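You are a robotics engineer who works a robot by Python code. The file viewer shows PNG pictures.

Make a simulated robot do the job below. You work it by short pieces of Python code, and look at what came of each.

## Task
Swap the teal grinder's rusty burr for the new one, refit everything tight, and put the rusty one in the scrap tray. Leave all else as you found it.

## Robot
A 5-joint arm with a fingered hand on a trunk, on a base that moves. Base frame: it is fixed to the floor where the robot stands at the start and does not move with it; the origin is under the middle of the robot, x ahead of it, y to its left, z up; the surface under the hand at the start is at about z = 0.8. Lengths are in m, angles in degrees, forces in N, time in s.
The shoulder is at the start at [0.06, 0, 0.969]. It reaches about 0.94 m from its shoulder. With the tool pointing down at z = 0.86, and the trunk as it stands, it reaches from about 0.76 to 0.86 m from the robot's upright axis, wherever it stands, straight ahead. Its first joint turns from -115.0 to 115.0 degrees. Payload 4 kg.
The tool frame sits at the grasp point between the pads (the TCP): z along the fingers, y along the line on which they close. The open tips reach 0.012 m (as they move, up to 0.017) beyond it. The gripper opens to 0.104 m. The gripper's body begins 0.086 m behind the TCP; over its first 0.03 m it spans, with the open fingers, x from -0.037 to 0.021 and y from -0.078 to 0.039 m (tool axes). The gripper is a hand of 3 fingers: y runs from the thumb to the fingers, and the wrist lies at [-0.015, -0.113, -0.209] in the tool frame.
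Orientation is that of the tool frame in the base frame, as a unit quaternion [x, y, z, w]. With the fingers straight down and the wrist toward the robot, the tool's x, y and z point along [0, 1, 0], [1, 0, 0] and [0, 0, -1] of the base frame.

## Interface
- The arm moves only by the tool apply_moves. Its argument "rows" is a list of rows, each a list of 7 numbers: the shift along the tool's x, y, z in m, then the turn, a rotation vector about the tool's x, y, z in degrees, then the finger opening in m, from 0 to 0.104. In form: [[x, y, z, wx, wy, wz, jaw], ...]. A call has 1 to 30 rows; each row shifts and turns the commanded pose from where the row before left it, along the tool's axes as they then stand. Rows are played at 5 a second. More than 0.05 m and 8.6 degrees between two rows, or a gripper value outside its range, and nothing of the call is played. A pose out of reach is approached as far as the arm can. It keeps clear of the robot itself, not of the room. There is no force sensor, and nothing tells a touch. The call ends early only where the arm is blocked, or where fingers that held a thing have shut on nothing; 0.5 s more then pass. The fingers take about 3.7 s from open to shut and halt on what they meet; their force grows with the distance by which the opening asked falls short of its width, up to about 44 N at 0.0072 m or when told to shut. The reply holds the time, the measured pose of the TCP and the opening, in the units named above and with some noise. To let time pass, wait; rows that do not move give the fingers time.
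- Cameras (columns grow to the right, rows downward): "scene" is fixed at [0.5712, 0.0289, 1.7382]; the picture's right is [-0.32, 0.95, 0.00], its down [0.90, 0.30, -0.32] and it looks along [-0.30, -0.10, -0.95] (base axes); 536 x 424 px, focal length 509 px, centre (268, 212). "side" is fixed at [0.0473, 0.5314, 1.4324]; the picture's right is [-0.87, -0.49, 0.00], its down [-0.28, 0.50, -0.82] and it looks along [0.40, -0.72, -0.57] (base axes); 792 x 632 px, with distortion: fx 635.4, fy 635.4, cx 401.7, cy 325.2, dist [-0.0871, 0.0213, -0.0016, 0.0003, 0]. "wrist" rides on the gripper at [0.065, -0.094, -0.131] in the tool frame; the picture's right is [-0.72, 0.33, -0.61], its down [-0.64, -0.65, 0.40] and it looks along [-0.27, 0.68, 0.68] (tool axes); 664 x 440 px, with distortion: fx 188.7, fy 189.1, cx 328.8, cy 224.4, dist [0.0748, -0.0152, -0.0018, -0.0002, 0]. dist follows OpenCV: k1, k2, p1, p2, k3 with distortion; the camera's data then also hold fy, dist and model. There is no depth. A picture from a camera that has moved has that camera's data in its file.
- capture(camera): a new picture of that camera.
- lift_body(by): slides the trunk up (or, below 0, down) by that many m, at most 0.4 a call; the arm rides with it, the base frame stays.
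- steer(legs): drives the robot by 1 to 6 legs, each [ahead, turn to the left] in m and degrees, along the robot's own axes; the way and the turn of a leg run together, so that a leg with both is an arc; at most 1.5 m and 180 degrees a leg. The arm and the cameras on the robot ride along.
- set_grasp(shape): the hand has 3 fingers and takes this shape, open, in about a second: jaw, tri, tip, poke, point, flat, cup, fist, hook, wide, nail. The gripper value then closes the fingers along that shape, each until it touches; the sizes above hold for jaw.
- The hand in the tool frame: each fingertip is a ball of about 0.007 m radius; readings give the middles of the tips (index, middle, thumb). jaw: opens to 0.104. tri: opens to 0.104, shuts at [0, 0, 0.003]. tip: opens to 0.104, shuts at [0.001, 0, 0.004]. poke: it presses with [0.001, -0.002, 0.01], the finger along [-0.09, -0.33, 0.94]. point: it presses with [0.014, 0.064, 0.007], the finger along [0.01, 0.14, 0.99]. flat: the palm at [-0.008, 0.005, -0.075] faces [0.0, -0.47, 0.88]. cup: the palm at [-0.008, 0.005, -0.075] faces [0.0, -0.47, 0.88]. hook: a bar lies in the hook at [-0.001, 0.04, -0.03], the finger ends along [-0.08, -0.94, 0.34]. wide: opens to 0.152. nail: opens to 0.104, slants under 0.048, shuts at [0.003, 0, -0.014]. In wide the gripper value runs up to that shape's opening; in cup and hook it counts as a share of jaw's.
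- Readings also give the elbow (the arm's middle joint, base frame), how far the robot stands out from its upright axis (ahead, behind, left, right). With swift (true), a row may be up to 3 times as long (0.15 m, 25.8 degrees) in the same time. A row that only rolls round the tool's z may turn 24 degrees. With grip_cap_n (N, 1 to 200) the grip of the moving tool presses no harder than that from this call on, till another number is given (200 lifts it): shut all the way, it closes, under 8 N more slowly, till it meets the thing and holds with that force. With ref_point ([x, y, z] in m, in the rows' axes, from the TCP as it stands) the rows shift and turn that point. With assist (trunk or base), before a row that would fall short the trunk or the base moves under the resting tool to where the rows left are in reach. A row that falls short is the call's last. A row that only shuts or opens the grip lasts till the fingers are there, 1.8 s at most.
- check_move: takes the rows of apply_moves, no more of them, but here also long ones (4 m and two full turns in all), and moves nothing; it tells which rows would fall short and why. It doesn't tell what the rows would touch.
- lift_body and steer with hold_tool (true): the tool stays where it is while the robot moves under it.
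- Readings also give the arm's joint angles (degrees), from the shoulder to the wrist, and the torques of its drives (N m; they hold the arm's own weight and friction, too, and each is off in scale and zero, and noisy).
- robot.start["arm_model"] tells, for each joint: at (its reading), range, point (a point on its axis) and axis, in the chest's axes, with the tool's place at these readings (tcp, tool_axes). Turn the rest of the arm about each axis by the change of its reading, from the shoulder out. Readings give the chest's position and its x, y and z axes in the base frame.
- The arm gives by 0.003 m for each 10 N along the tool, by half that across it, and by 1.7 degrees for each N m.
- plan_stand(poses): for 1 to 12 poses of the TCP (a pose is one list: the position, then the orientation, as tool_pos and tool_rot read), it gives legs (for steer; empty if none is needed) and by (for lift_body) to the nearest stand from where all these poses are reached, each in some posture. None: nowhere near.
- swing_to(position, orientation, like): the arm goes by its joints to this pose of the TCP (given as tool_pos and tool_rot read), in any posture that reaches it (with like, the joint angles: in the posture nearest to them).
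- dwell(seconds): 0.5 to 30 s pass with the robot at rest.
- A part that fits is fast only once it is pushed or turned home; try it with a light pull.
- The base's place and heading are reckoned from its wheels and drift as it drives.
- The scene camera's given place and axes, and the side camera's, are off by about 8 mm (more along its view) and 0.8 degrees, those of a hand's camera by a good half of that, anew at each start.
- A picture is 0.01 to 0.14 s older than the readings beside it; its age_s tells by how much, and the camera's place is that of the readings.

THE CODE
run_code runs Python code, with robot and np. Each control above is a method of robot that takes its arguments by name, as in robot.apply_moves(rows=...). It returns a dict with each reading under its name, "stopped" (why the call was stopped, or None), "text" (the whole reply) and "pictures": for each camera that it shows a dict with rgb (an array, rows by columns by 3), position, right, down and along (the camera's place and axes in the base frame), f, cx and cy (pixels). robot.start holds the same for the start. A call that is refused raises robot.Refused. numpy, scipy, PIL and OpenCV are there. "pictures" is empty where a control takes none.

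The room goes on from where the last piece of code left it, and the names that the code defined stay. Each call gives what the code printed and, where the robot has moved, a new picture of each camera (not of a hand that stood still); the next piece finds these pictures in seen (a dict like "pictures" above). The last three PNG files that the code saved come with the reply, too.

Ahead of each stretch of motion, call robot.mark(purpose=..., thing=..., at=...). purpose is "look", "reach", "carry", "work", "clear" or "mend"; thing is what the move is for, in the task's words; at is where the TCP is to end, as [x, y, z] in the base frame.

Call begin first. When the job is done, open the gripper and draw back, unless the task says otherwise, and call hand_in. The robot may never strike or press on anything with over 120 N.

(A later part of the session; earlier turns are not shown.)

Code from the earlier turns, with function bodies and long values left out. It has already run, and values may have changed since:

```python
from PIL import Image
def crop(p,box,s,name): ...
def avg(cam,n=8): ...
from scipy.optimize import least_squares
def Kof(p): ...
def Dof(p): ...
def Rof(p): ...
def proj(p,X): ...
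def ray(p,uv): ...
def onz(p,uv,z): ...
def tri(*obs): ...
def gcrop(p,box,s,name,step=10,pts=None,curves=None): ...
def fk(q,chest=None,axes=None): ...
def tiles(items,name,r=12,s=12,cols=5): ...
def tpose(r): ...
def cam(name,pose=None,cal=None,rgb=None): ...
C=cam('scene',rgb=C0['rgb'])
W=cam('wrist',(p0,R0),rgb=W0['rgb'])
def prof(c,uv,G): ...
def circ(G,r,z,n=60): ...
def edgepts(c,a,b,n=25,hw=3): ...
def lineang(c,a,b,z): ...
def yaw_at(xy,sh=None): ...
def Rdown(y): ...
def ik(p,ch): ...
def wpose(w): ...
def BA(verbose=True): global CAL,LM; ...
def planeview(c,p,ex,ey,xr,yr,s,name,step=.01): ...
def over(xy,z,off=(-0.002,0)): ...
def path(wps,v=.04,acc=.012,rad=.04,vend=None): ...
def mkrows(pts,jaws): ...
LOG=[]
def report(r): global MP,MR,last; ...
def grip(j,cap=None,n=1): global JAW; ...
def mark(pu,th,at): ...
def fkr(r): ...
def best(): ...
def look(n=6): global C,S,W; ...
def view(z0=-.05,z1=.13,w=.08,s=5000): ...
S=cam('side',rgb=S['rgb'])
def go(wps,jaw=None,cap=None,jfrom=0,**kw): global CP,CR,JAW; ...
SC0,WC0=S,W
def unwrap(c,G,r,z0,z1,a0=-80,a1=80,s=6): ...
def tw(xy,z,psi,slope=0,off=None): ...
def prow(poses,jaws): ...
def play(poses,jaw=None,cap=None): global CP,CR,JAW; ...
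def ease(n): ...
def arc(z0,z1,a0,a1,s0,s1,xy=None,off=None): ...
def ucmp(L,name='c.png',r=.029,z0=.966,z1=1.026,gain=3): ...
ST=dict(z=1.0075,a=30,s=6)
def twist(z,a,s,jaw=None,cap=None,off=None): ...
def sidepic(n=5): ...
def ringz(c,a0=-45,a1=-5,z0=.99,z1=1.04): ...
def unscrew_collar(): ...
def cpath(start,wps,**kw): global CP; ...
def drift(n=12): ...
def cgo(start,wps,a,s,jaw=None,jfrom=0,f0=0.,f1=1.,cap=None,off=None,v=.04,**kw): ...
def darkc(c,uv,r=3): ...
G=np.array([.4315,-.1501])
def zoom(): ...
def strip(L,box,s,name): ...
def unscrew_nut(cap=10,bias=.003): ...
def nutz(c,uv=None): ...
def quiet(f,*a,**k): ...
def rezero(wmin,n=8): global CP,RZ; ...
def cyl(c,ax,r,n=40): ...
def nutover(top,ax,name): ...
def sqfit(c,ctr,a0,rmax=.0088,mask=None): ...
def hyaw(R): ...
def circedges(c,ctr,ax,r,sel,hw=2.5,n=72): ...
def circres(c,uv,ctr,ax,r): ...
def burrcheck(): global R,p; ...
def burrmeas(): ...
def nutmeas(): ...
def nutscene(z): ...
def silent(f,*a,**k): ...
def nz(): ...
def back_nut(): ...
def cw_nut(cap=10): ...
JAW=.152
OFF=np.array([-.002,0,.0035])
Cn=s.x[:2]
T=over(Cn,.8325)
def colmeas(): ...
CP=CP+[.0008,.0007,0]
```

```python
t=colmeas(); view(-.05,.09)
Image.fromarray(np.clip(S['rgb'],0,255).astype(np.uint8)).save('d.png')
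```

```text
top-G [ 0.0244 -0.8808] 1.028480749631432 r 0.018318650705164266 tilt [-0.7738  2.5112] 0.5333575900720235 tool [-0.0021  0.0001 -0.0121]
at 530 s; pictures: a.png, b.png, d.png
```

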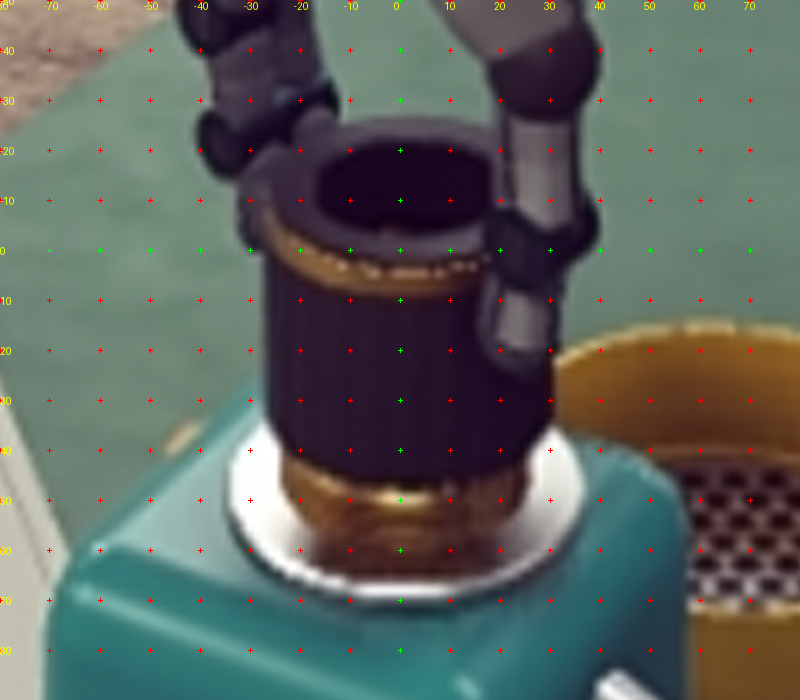

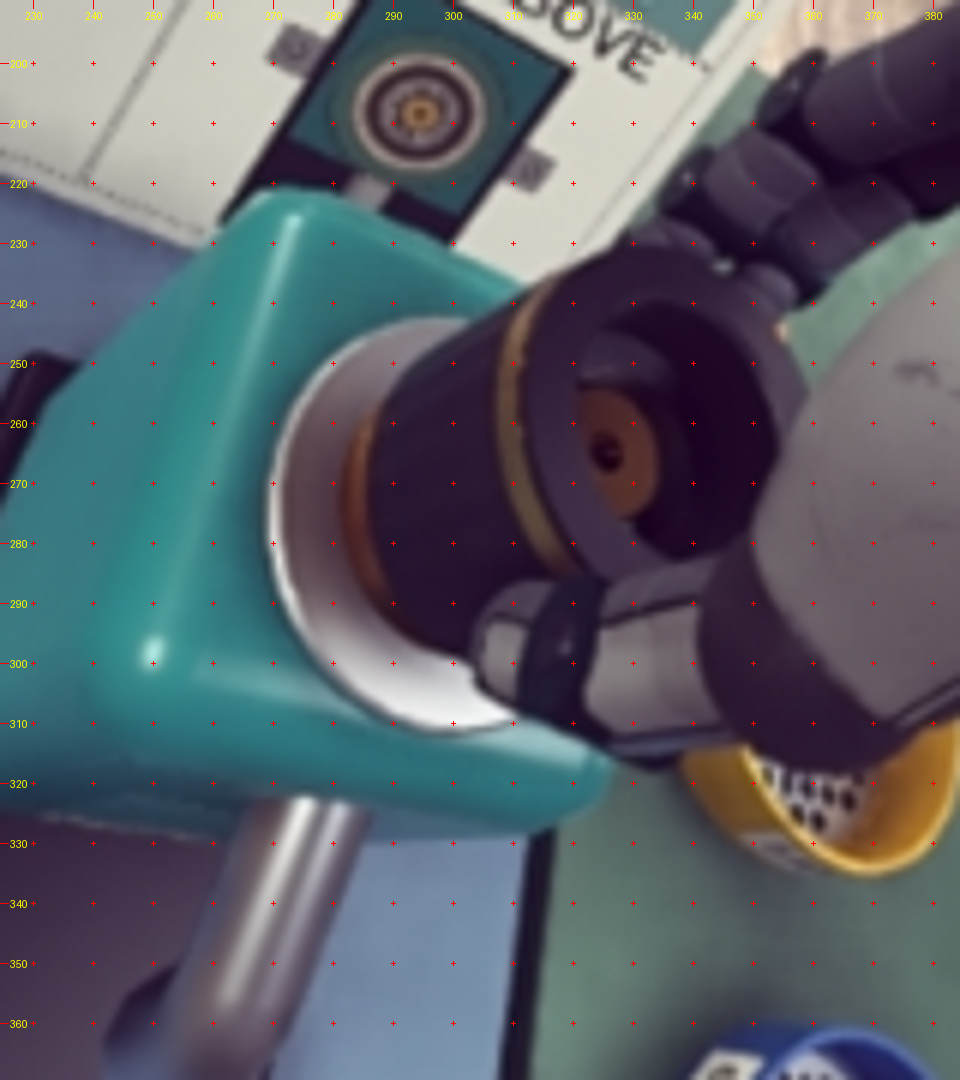

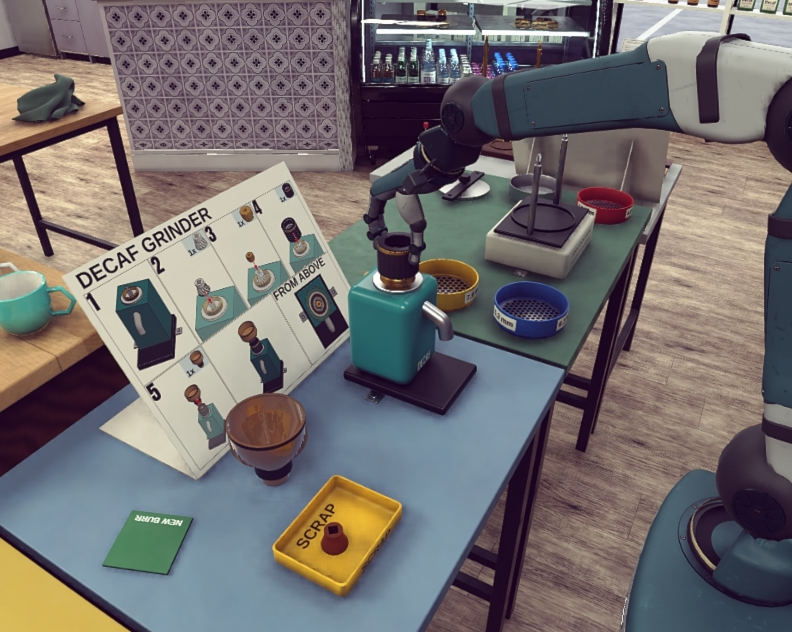

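```python
CP=CP+np.array([0,-.0007,-.0012])
mark('carry','collar',over(G,1.0078))
go([over(G,1.0155),over(G,1.0078)],v=.003,acc=.002,rad=.001)
t=colmeas(); view(-.05,.09)
print(ringz(sidepic()))
```

```text
t 531.4 cmd [ 0.4321 -0.1482  1.0078] cam-cmd [-0.5 -0.1  1.3] tp-cmd [-0.   0.8  2.3] rot [ 0.37 -0.   -0.13] w 0.0481 tq [  0.11 -13.6   -8.5   -0.77   0.03] trunk -0.482 
  fk-cmd [-0.2  0.5  1.5] [[0.0057, 0.032, 0.0042], [-0.0109, 0.0328, 0.0043], [-0.0012, -0.0332, 0.0036]]
top-G [-0.5153  2.4962] 1.0250394034858767 r 0.016703556810989416 tilt [-0.4832 11.9768] 1.0279476966862693 tool [-0.0002 -0.001  -0.0156]
1014.1
at 531 s; pictures: scene, wrist, side, c.png, a.png, b.png
```

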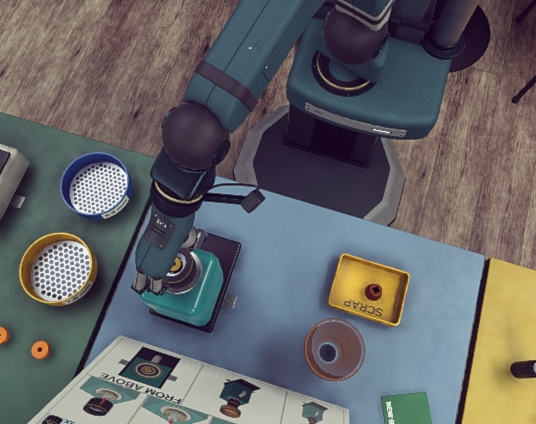

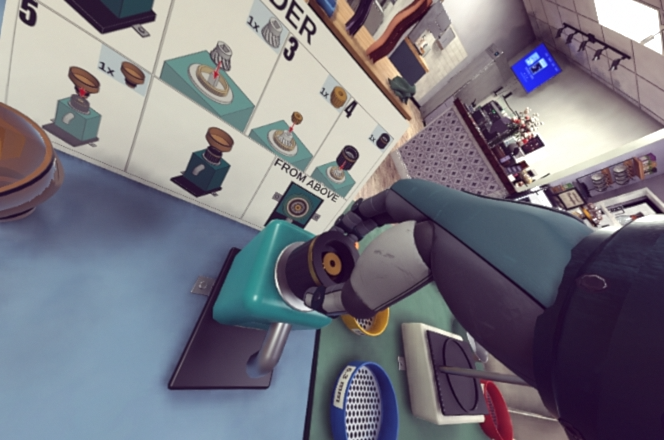

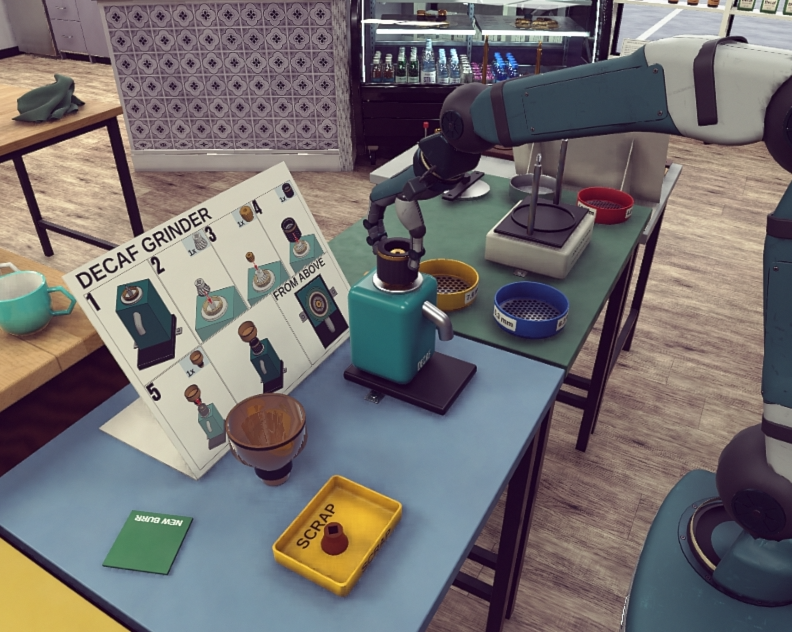

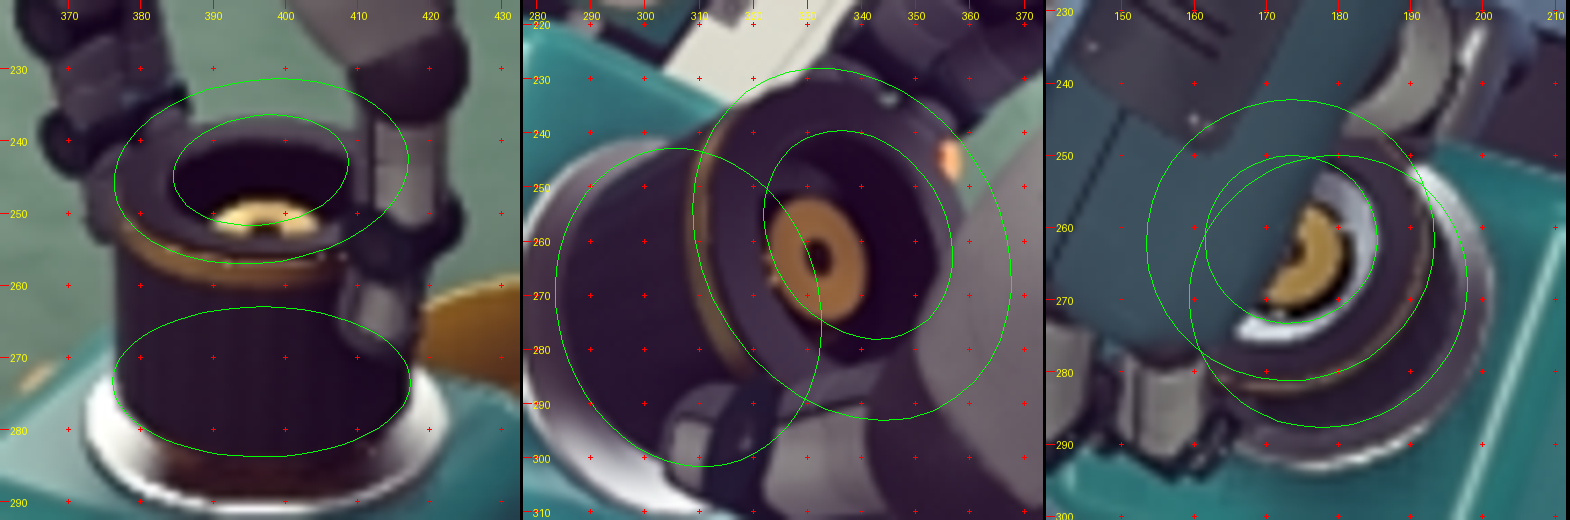

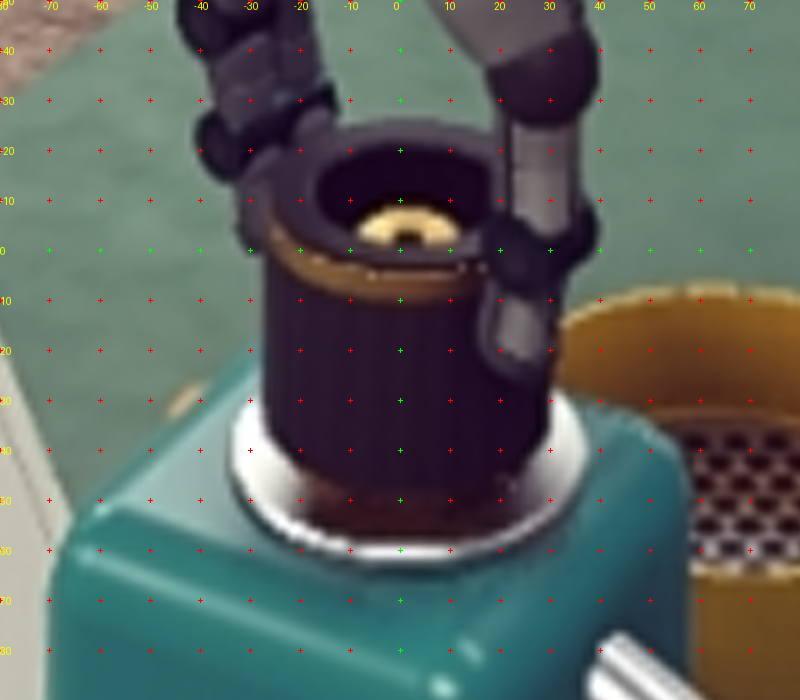

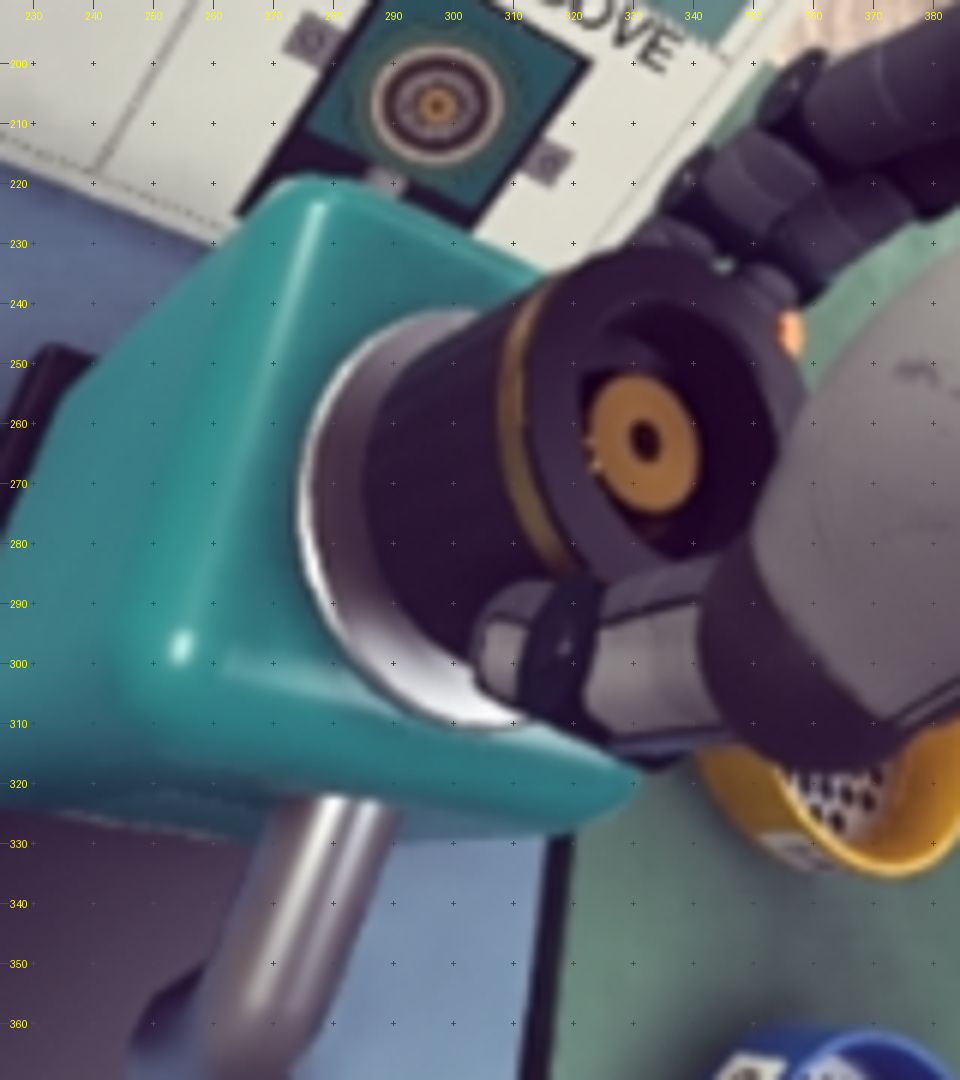

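```python
mark('carry','collar',over(G,1.0045))
go([over(G,1.0045)],v=.002,acc=.002,rad=.001)
view(-.05,.09)
print(ringz(sidepic()))
for a in (-10,-24,-35,-43):
    for s in (0,6,12):
        p,R=tw(G,1.005,a,s);print(a,s,np.round(np.degrees(np.arccos(-R[2,2])),1))
```

```text
t 532.4 cmd [ 0.4321 -0.1482  1.0045] cam-cmd [-0.9 -0.2  3.1] tp-cmd [-0.5  1.4  4. ] rot [ 0.05 -0.03 -0.15] w 0.0483 tq [-0.15 -9.97 -6.02 -0.01  0.02] trunk -0.482 
  fk-cmd [-0.4  0.6  1.7] [[0.0057, 0.032, 0.0042], [-0.0109, 0.0328, 0.0043], [-0.0003, -0.0334, 0.0034]]
1011.9
-10 0 7.0
-10 6 8.5
-10 12 13.0
-24 0 18.0
-24 6 16.5
-24 12 17.4
-35 0 28.9
-35 6 25.5
-35 12 23.5
-43 0 39.8
-43 6 34.7
-43 12 30.3
at 532 s; pictures: scene, wrist, side, a.png, b.png
```

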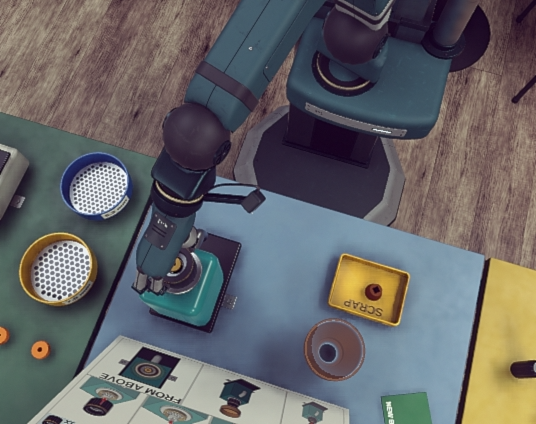

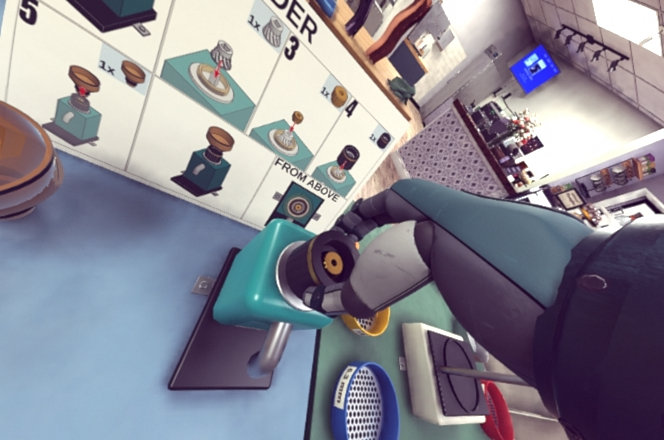

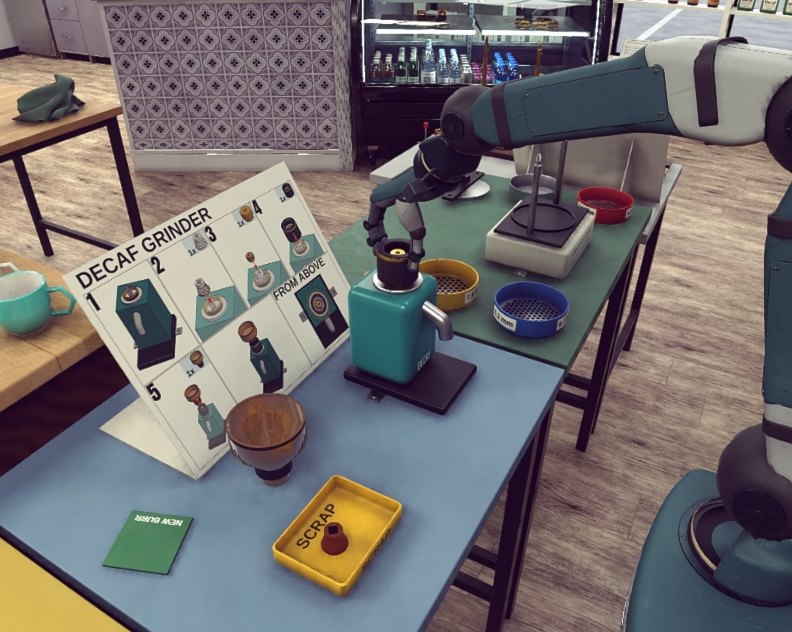

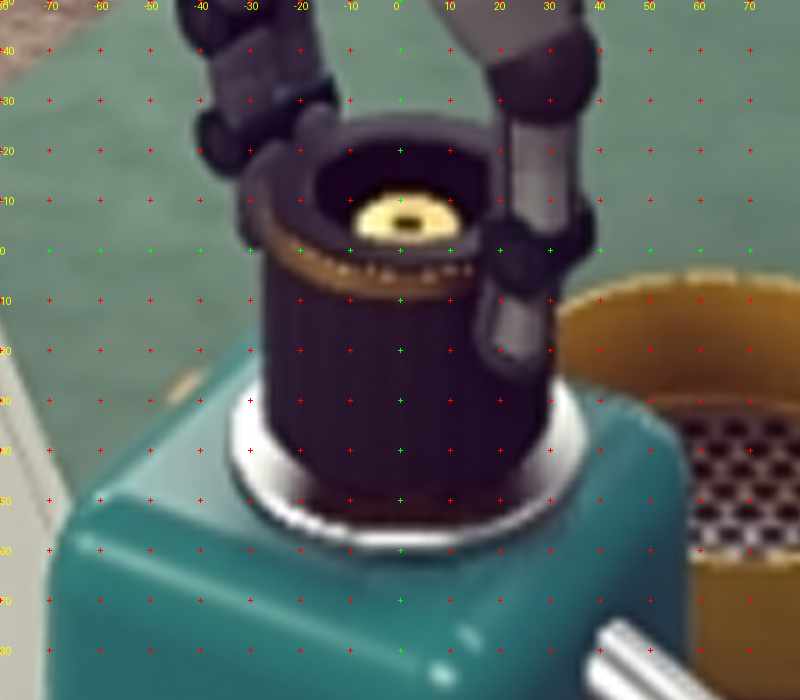

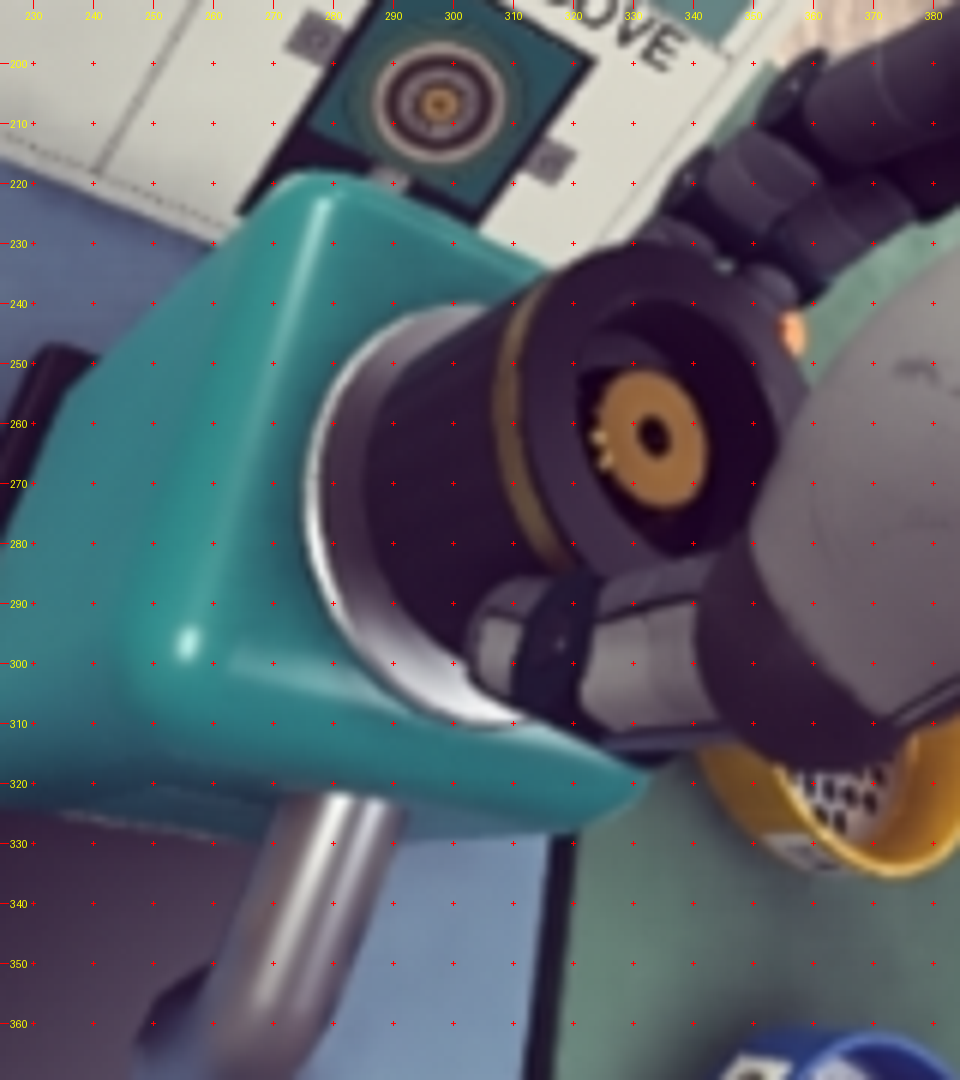

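```python
CP=CP+np.array([-.0002,.0004,.0013]);ST.update(z=CP[2],a=0,s=0);RZ=len(LOG)
mark('work','collar',tw(G,1.0055,-24,0)[0])
twist(1.0055,-24,0)
grip(.072)
PA=sidepic()
mark('work','collar',tw(G,1.005,43,12)[0])
twist(1.005,43,12)
PB=sidepic();print(ringz(PB))
grip(.045,cap=30)
mark('work','collar',tw(G,1.0035,-43,12)[0])
twist(1.0035,-43,12)
grip(.072)
mark('work','collar',tw(G,1.0045,43,12)[0])
twist(1.0045,43,12)
PC=sidepic();print(ringz(PC))
view(-.05,.09)
```

```text
t 533.9 cmd [ 0.432  -0.1495  1.0059] cam-cmd [-0.8 -0.6  1. ] tp-cmd [0.3 1.3 1.3] rot [-0.03 -0.24 -0.2 ] w 0.048 tq [  2.74 -10.87  -6.96  -0.59  -0.01] trunk -0.482 
  fk-cmd [ 0.1 -0.3  1.2] [[0.0057, 0.032, 0.0042], [-0.0107, 0.0321, 0.0035], [0.0005, -0.034, 0.0039]]
t 535.0 cmd [ 0.432  -0.1495  1.0059] cam-cmd [-1.3 -1.8 -0.4] tp-cmd [-1.  -1.2 -0.6] rot [-0.04 -0.21 -0.27] w 0.0727 tq [  0.04 -11.75  -7.55  -0.56   0.01] trunk -0.482 
[[0.0055, 0.0427, 0.0038], [-0.0115, 0.0433, 0.0048], [-0.0007, -0.0454, 0.0037]]
t 538.3 cmd [ 0.4305 -0.1469  1.0037] cam-cmd [-0.6  0.9 -0.1] tp-cmd [ 1.1 -1.5 -0.5] rot [ 0.14  0.07 -0.22] w 0.0725 tq [  0.01 -12.28  -7.72  -0.34   0.05] trunk -0.482 
  fk-cmd [-0.3 -0.  -1.4] [[0.0055, 0.0427, 0.0038], [-0.0115, 0.0433, 0.0048], [-0.0006, -0.0446, 0.0035]]
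1011.74
t 539.4 cmd [ 0.4305 -0.1469  1.0037] cam-cmd [-0.1  0.4 -0.6] tp-cmd [ 0.1  0.7 -0.5] rot [-0.04  0.22  0.01] w 0.0485 tq [ -1.61 -12.97  -7.19  -0.33   0.06] trunk -0.482 
[[0.0056, 0.0342, 0.0043], [-0.0115, 0.032, 0.0038], [-0.0001, -0.0338, 0.0025]]
t 543.5 cmd [ 0.432  -0.1508  1.0039] cam-cmd [-0.5 -3.3 -0.8] tp-cmd [ 0.5 -0.5 -0.5] rot [-0.35 -0.26 -0.2 ] w 0.0475 tq [  9.14 -10.86  -5.57   0.51  -0.07] trunk -0.482 
  fk-cmd [-0.4 -3.  -0.8] [[0.0073, 0.0298, 0.0034], [-0.0102, 0.0319, 0.0035], [-0.0003, -0.0358, 0.0033]]
t 544.7 cmd [ 0.432  -0.1508  1.0039] cam-cmd [-0.2 -1.4  0.6] tp-cmd [-0.7 -0.6 -0.8] rot [ 0.12 -0.11  0.15] w 0.0718 tq [ -0.13 -11.52  -7.53  -0.49  -0.01] trunk -0.482 
[[0.006, 0.0436, 0.0041], [-0.0104, 0.0433, 0.0038], [-0.0003, -0.0437, 0.0032]]
t 548.7 cmd [ 0.4305 -0.1469  1.0032] cam-cmd [-0.9  0.6  0.5] tp-cmd [-2.  -0.5  1.3] rot [-0.13 -0.03 -0.24] w 0.0714 tq [ -0.2  -12.57  -7.29  -0.4    0.03] trunk -0.482 
  fk-cmd [-0.8 -0.   0.1] [[0.006, 0.0436, 0.0041], [-0.0104, 0.0433, 0.0038], [-0.0003, -0.0437, 0.0032]]
1011.31
at 549 s; pictures: scene, wrist, side, a.png, b.png
```

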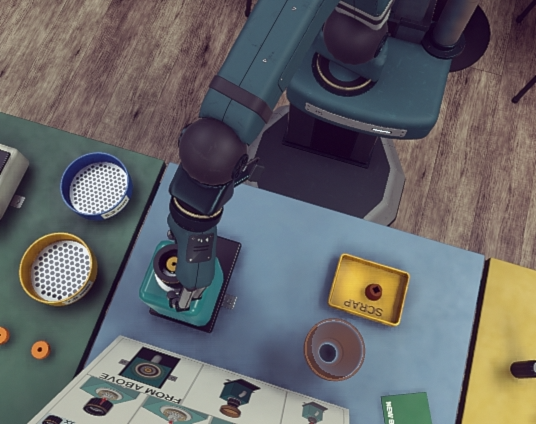

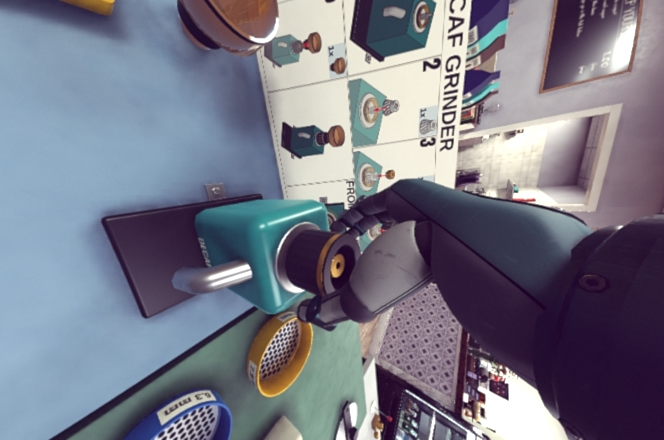

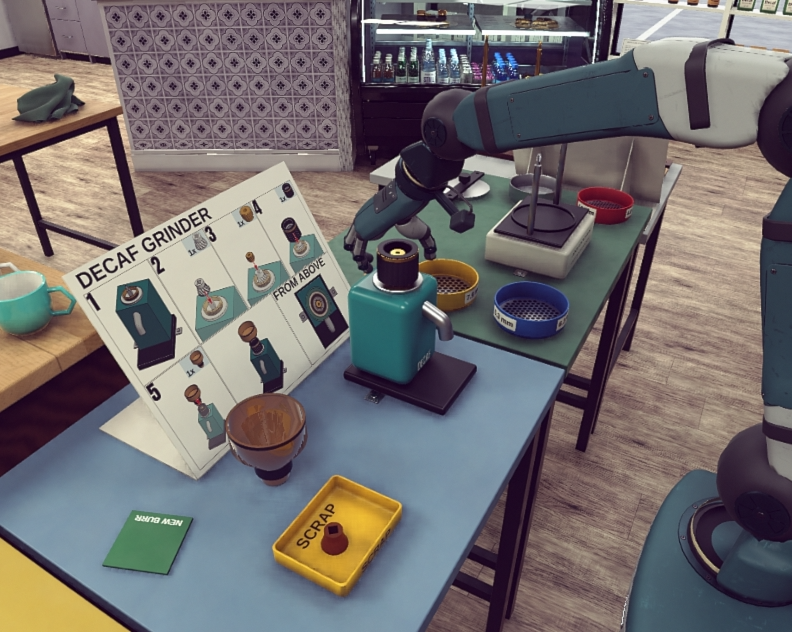

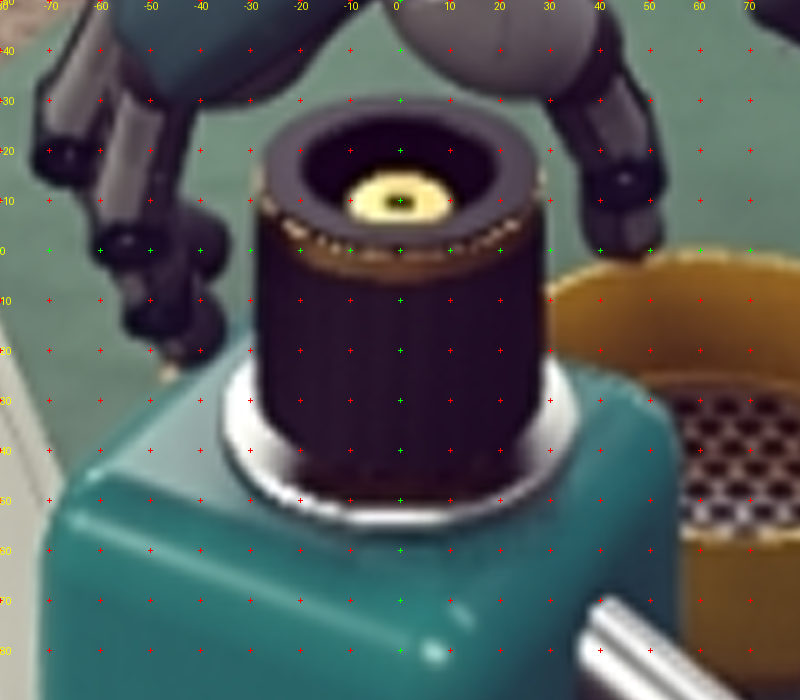

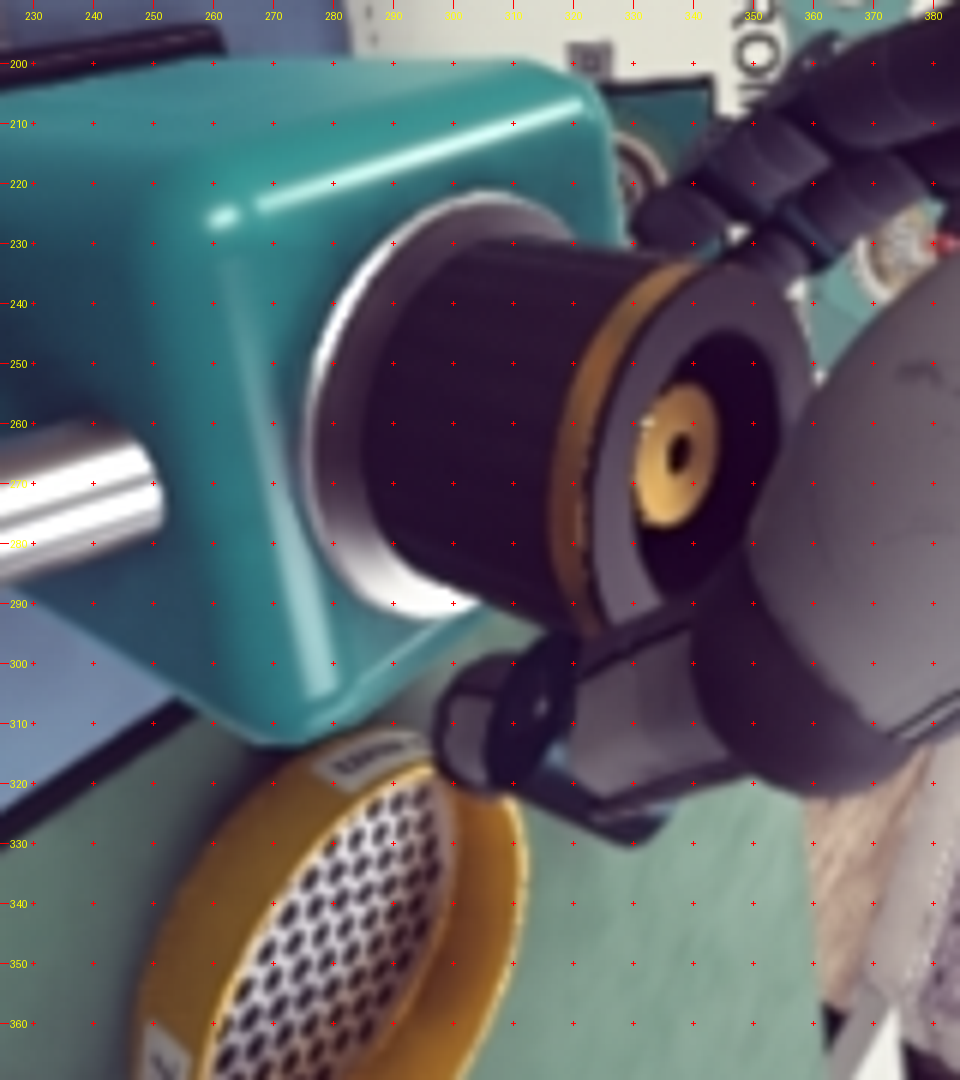

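```python
RH=[1011.74,1011.31];PICS=[PB,PC]
O2=[-.002,0,.005]
def cw(cap=30,back=True,a1=-43):
    z=1.0012+(RH[-1]-1007.72)/1000
    mark('work','collar',tw(G,z-.0008,a1,12,O2)[0])
    silent(grip,.045,cap)
    twist(z-.0008,a1,12,off=O2)
    silent(grip,.072)
    if back:
        mark('work','collar',tw(G,z-.0004,43,12,O2)[0])
        silent(twist,z-.0004,43,12,None,None,O2)
        P=sidepic();PICS.append(P);RH.append(ringz(P));print('RING',RH[-1])
        rezero(.065)
for i in range(4):
    cw()
    if RH[-2]-RH[-1]<.2: break
view(-.05,.09)
```

```text
t 553.9 cmd [ 0.4315 -0.1514  1.0042] cam-cmd [-2.6 -2.5  0.7] tp-cmd [-1.9 -1.2 -0.8] rot [-0.48 -0.17 -0.47] w 0.0472 tq [  3.83 -11.85  -8.49  -0.83   0.22] trunk -0.482 
  fk-cmd [-1.3 -1.9 -1.6] [[0.0063, 0.0315, 0.0045], [-0.0108, 0.0317, 0.0028], [-0.001, -0.035, 0.0027]]
RING 1010.75
rezero [-0.57 -0.4  -0.12] [0.44 0.44 0.52] 6
t 564.3 cmd [ 0.4315 -0.1514  1.0037] cam-cmd [ 1.4 -1.4  0.2] tp-cmd [ 1.2 -0.2  0.9] rot [-0.22 -0.32 -0.44] w 0.0474 tq [  8.91 -12.32  -7.19  -0.32   0.09] trunk -0.482 
  fk-cmd [ 0.3 -1.5  0.3] [[0.0072, 0.0303, 0.0046], [-0.0113, 0.0316, 0.0047], [-0.0009, -0.0362, 0.0026]]
RING 1010.37
t 574.8 cmd [ 0.4315 -0.1514  1.0033] cam-cmd [ 1.6 -2.4  1.5] tp-cmd [ 1.6 -1.1  1.1] rot [-0.33  0.02 -0.17] w 0.0495 tq [  7.36 -11.58  -6.54   0.07   0.02] trunk -0.482 
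  fk-cmd [ 1.4 -2.9  1.2] [[0.0067, 0.0298, 0.0036], [-0.0107, 0.0307, 0.0027], [-0.0004, -0.0371, 0.003]]
RING 1009.84
rezero [0.61 0.05 1.61] [0.31 0.25 0.34] 4
t 585.6 cmd [ 0.4315 -0.1514  1.0028] cam-cmd [-1.2 -2.9  1.1] tp-cmd [-1.7 -2.1  0.1] rot [-0.12 -0.26 -0.27] w 0.0492 tq [  2.43 -11.97  -6.96  -0.45   0.15] trunk -0.482 
  fk-cmd [-1.  -2.   0.5] [[0.0065, 0.031, 0.003], [-0.0108, 0.0317, 0.0036], [-0.0002, -0.0374, 0.0026]]
RING 1009.3
at 591 s; pictures: scene, wrist, side, a.png, b.png
```

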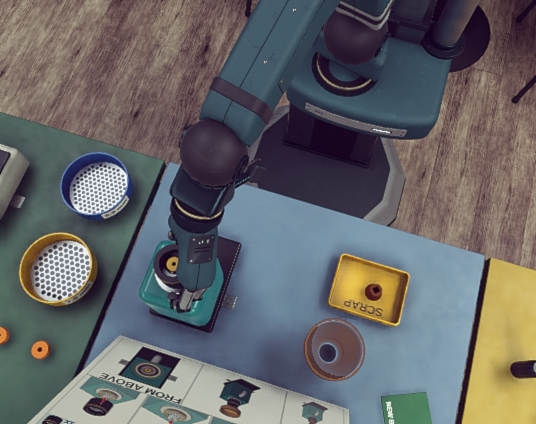

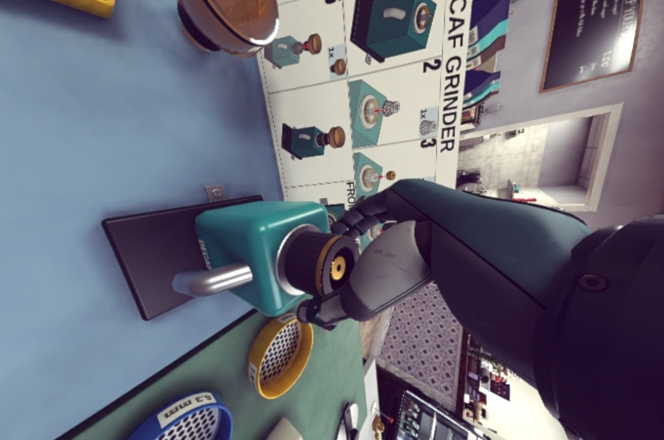

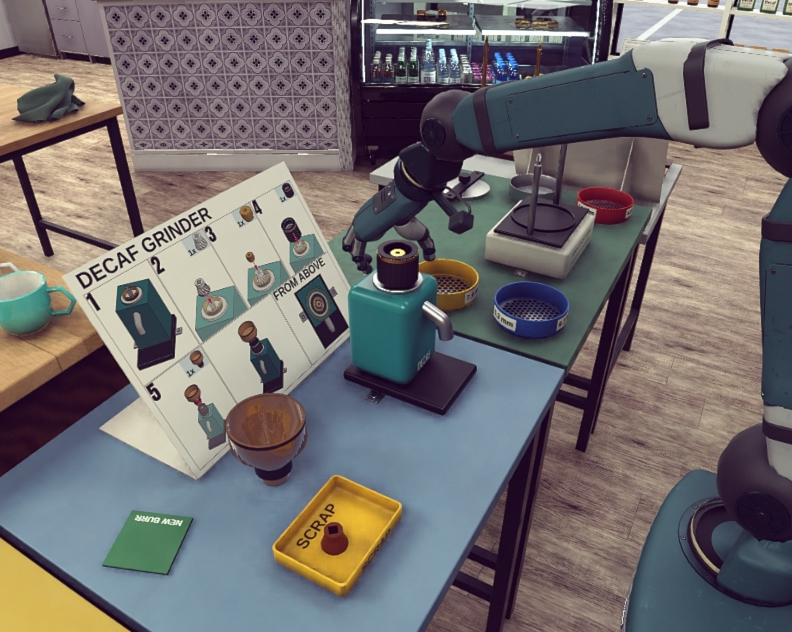

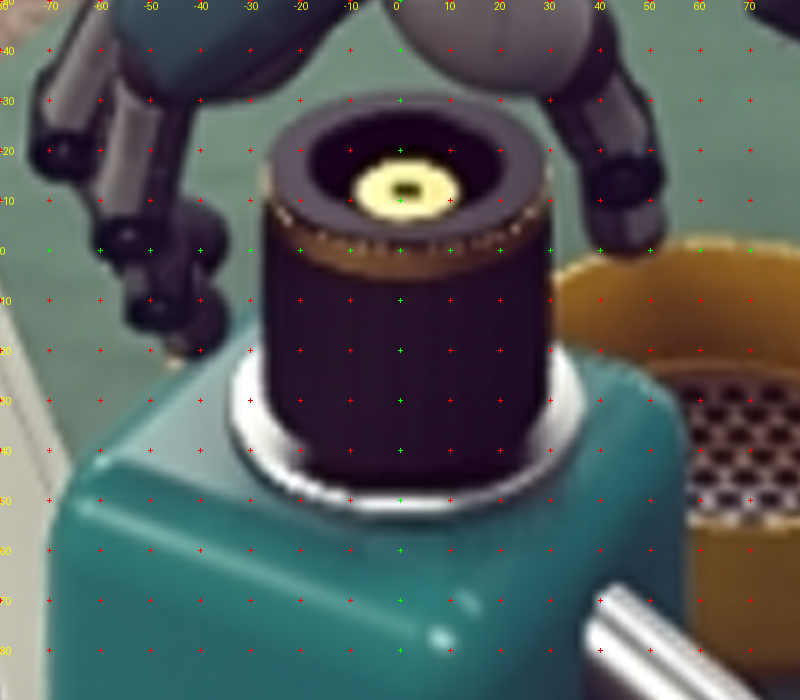

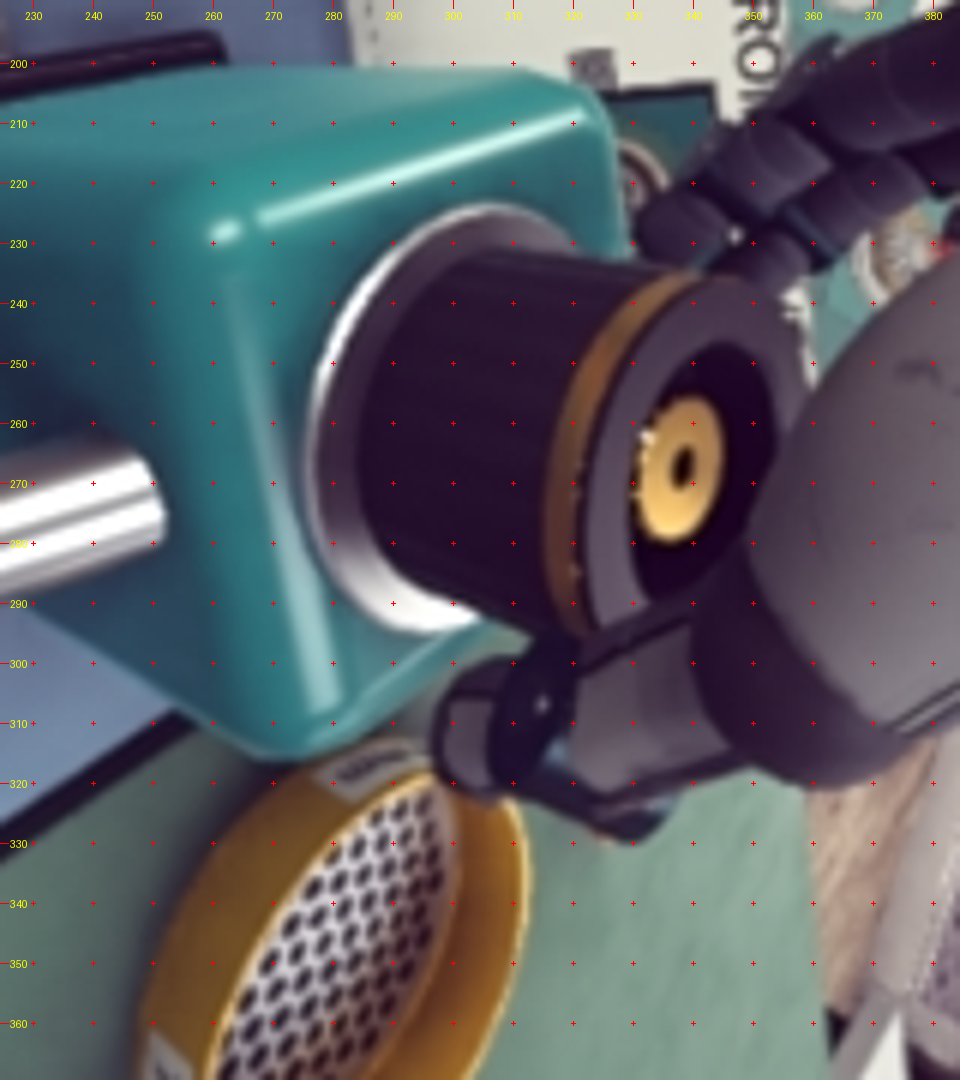

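```python
for i in range(3):
    cw(cap=35)
    if RH[-2]-RH[-1]<.2: break
view(-.05,.09);print(RH)
```

```text
t 596.2 cmd [ 0.4315 -0.1514  1.0022] cam-cmd [ 1.3 -1.6  1.3] tp-cmd [ 0.4 -1.6  1.4] rot [-0.43 -0.05 -0.4 ] w 0.0494 tq [  6.2  -11.62  -5.67   0.44  -0.05] trunk -0.482 
  fk-cmd [ 0.9 -1.7  2.2] [[0.0068, 0.0303, 0.0033], [-0.0093, 0.0315, 0.0039], [0.0003, -0.037, 0.0022]]
RING 1008.96
rezero [-0.27  0.49  1.3 ] [0.37 0.56 0.4 ] 4
t 606.8 cmd [ 0.4315 -0.1514  1.0019] cam-cmd [ 0.7 -2.8 -0.2] tp-cmd [ 0.7 -2.3 -0.3] rot [-0.17 -0.16 -0.1 ] w 0.0504 tq [  5.06 -11.69  -6.13   0.37  -0.02] trunk -0.482 
  fk-cmd [ 1.1 -1.8  0.8] [[0.0074, 0.0294, 0.0042], [-0.0102, 0.0308, 0.0038], [0.0005, -0.0374, 0.0027]]
RING 1008.43
t 617.4 cmd [ 0.4315 -0.1514  1.0013] cam-cmd [-0.1 -2.7  2.8] tp-cmd [-1.1 -2.6  0.1] rot [-0.26 -0.15 -0.14] w 0.0496 tq [  0.75 -13.02  -9.34  -1.22   0.3 ] trunk -0.482 
  fk-cmd [ 0.1 -2.4  1.8] [[0.0053, 0.0308, 0.0042], [-0.0111, 0.0309, 0.0036], [-0.0005, -0.037, 0.0028]]
RING 1008.0
rezero [ 0.11 -0.23  1.39] [0.42 0.45 0.79] 4
[1011.74, 1011.31, 1010.75, 1010.37, 1009.84, 1009.3, 1008.96, 1008.43, 1008.0]
at 623 s; pictures: scene, wrist, side, a.png, b.png
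```

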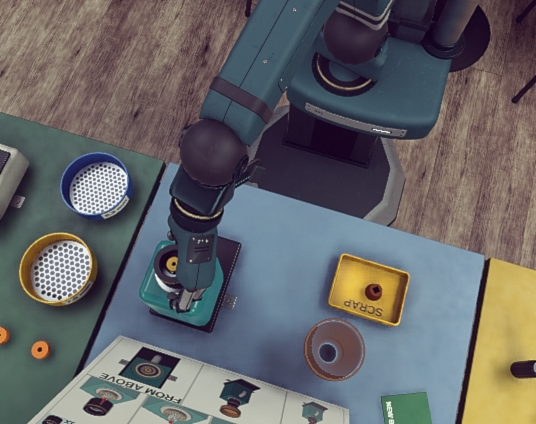

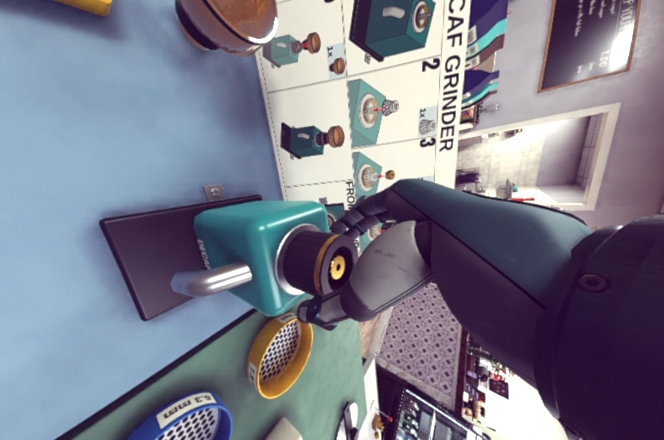

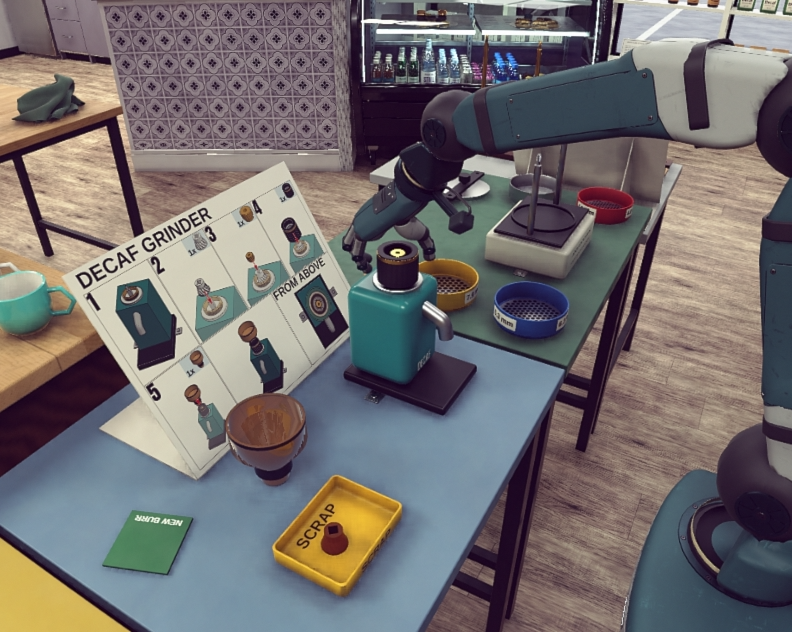

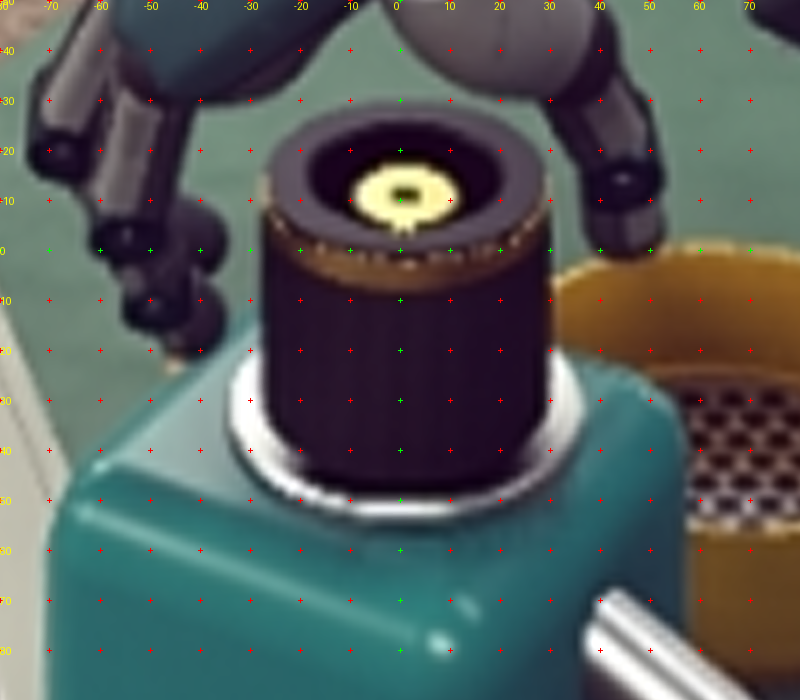

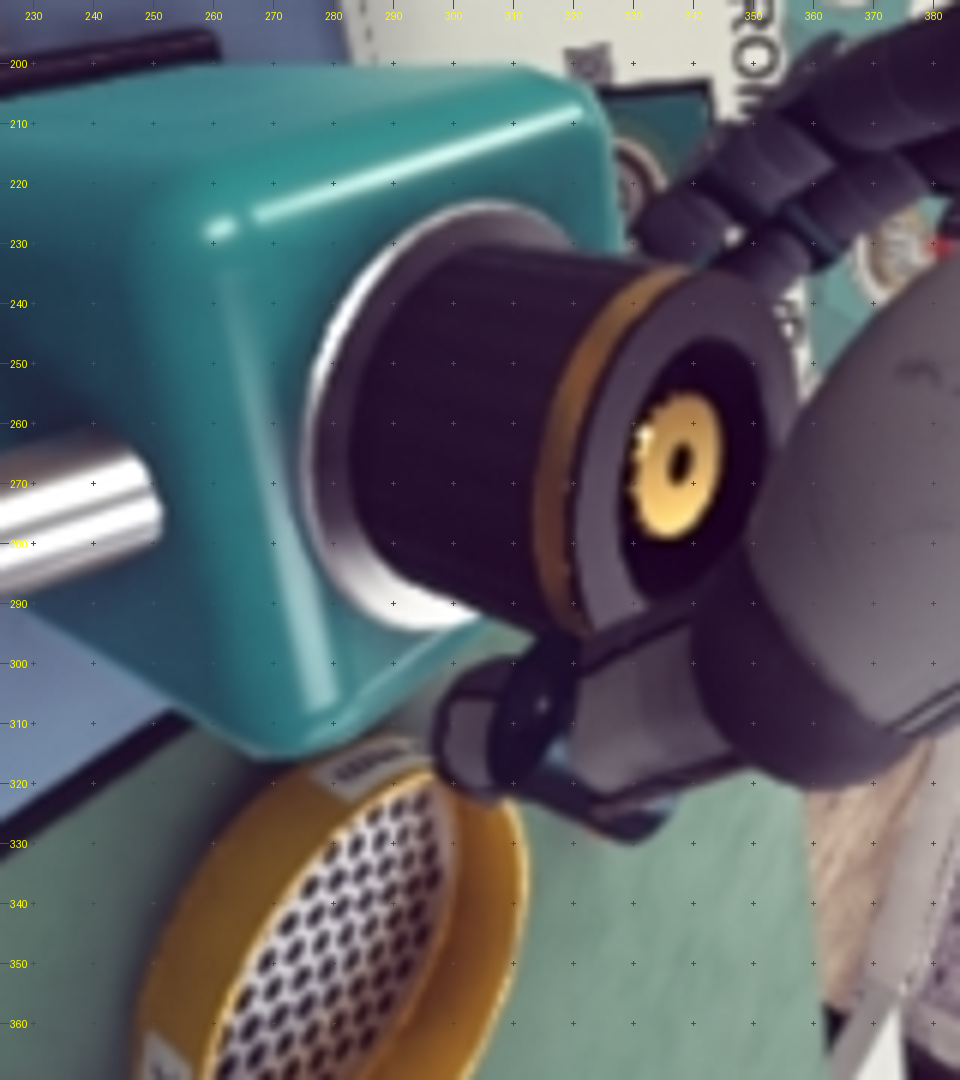

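```python
z=1.0012
mark('work','collar',tw(G,z-.0003,-43,12,O2)[0])
grip(.045,35)
twist(z-.0003,-43,12,off=O2)
view(-.05,.09);P9=sidepic();print(ringz(P9))
```

```text
t 624.0 cmd [ 0.4306 -0.1464  1.0014] cam-cmd [-0.1  1.4  1.3] tp-cmd [-0.8  0.1  0.9] rot [-0.24  0.04  0.27] w 0.0443 tq [ -1.24 -11.91  -7.44  -0.35   0.04] trunk -0.482 
[[0.0076, 0.0317, 0.0046], [-0.0111, 0.0309, 0.0038], [0.0011, -0.0352, 0.0032]]
t 628.1 cmd [ 0.4315 -0.1514  1.0011] cam-cmd [ 2.8  0.2 -0.3] tp-cmd [ 5.1  0.5 -0.6] rot [-0.36 -0.08 -0.73] w 0.0499 tq [  6.22 -12.2   -5.35   1.06  -0.1 ] trunk -0.482 
  fk-cmd [3.  0.5 0.9] [[0.0054, 0.0292, 0.0038], [-0.0112, 0.0328, 0.0046], [0.0066, -0.0347, 0.003]]
1007.69
at 628 s; pictures: scene, wrist, side, a.png, b.png
```

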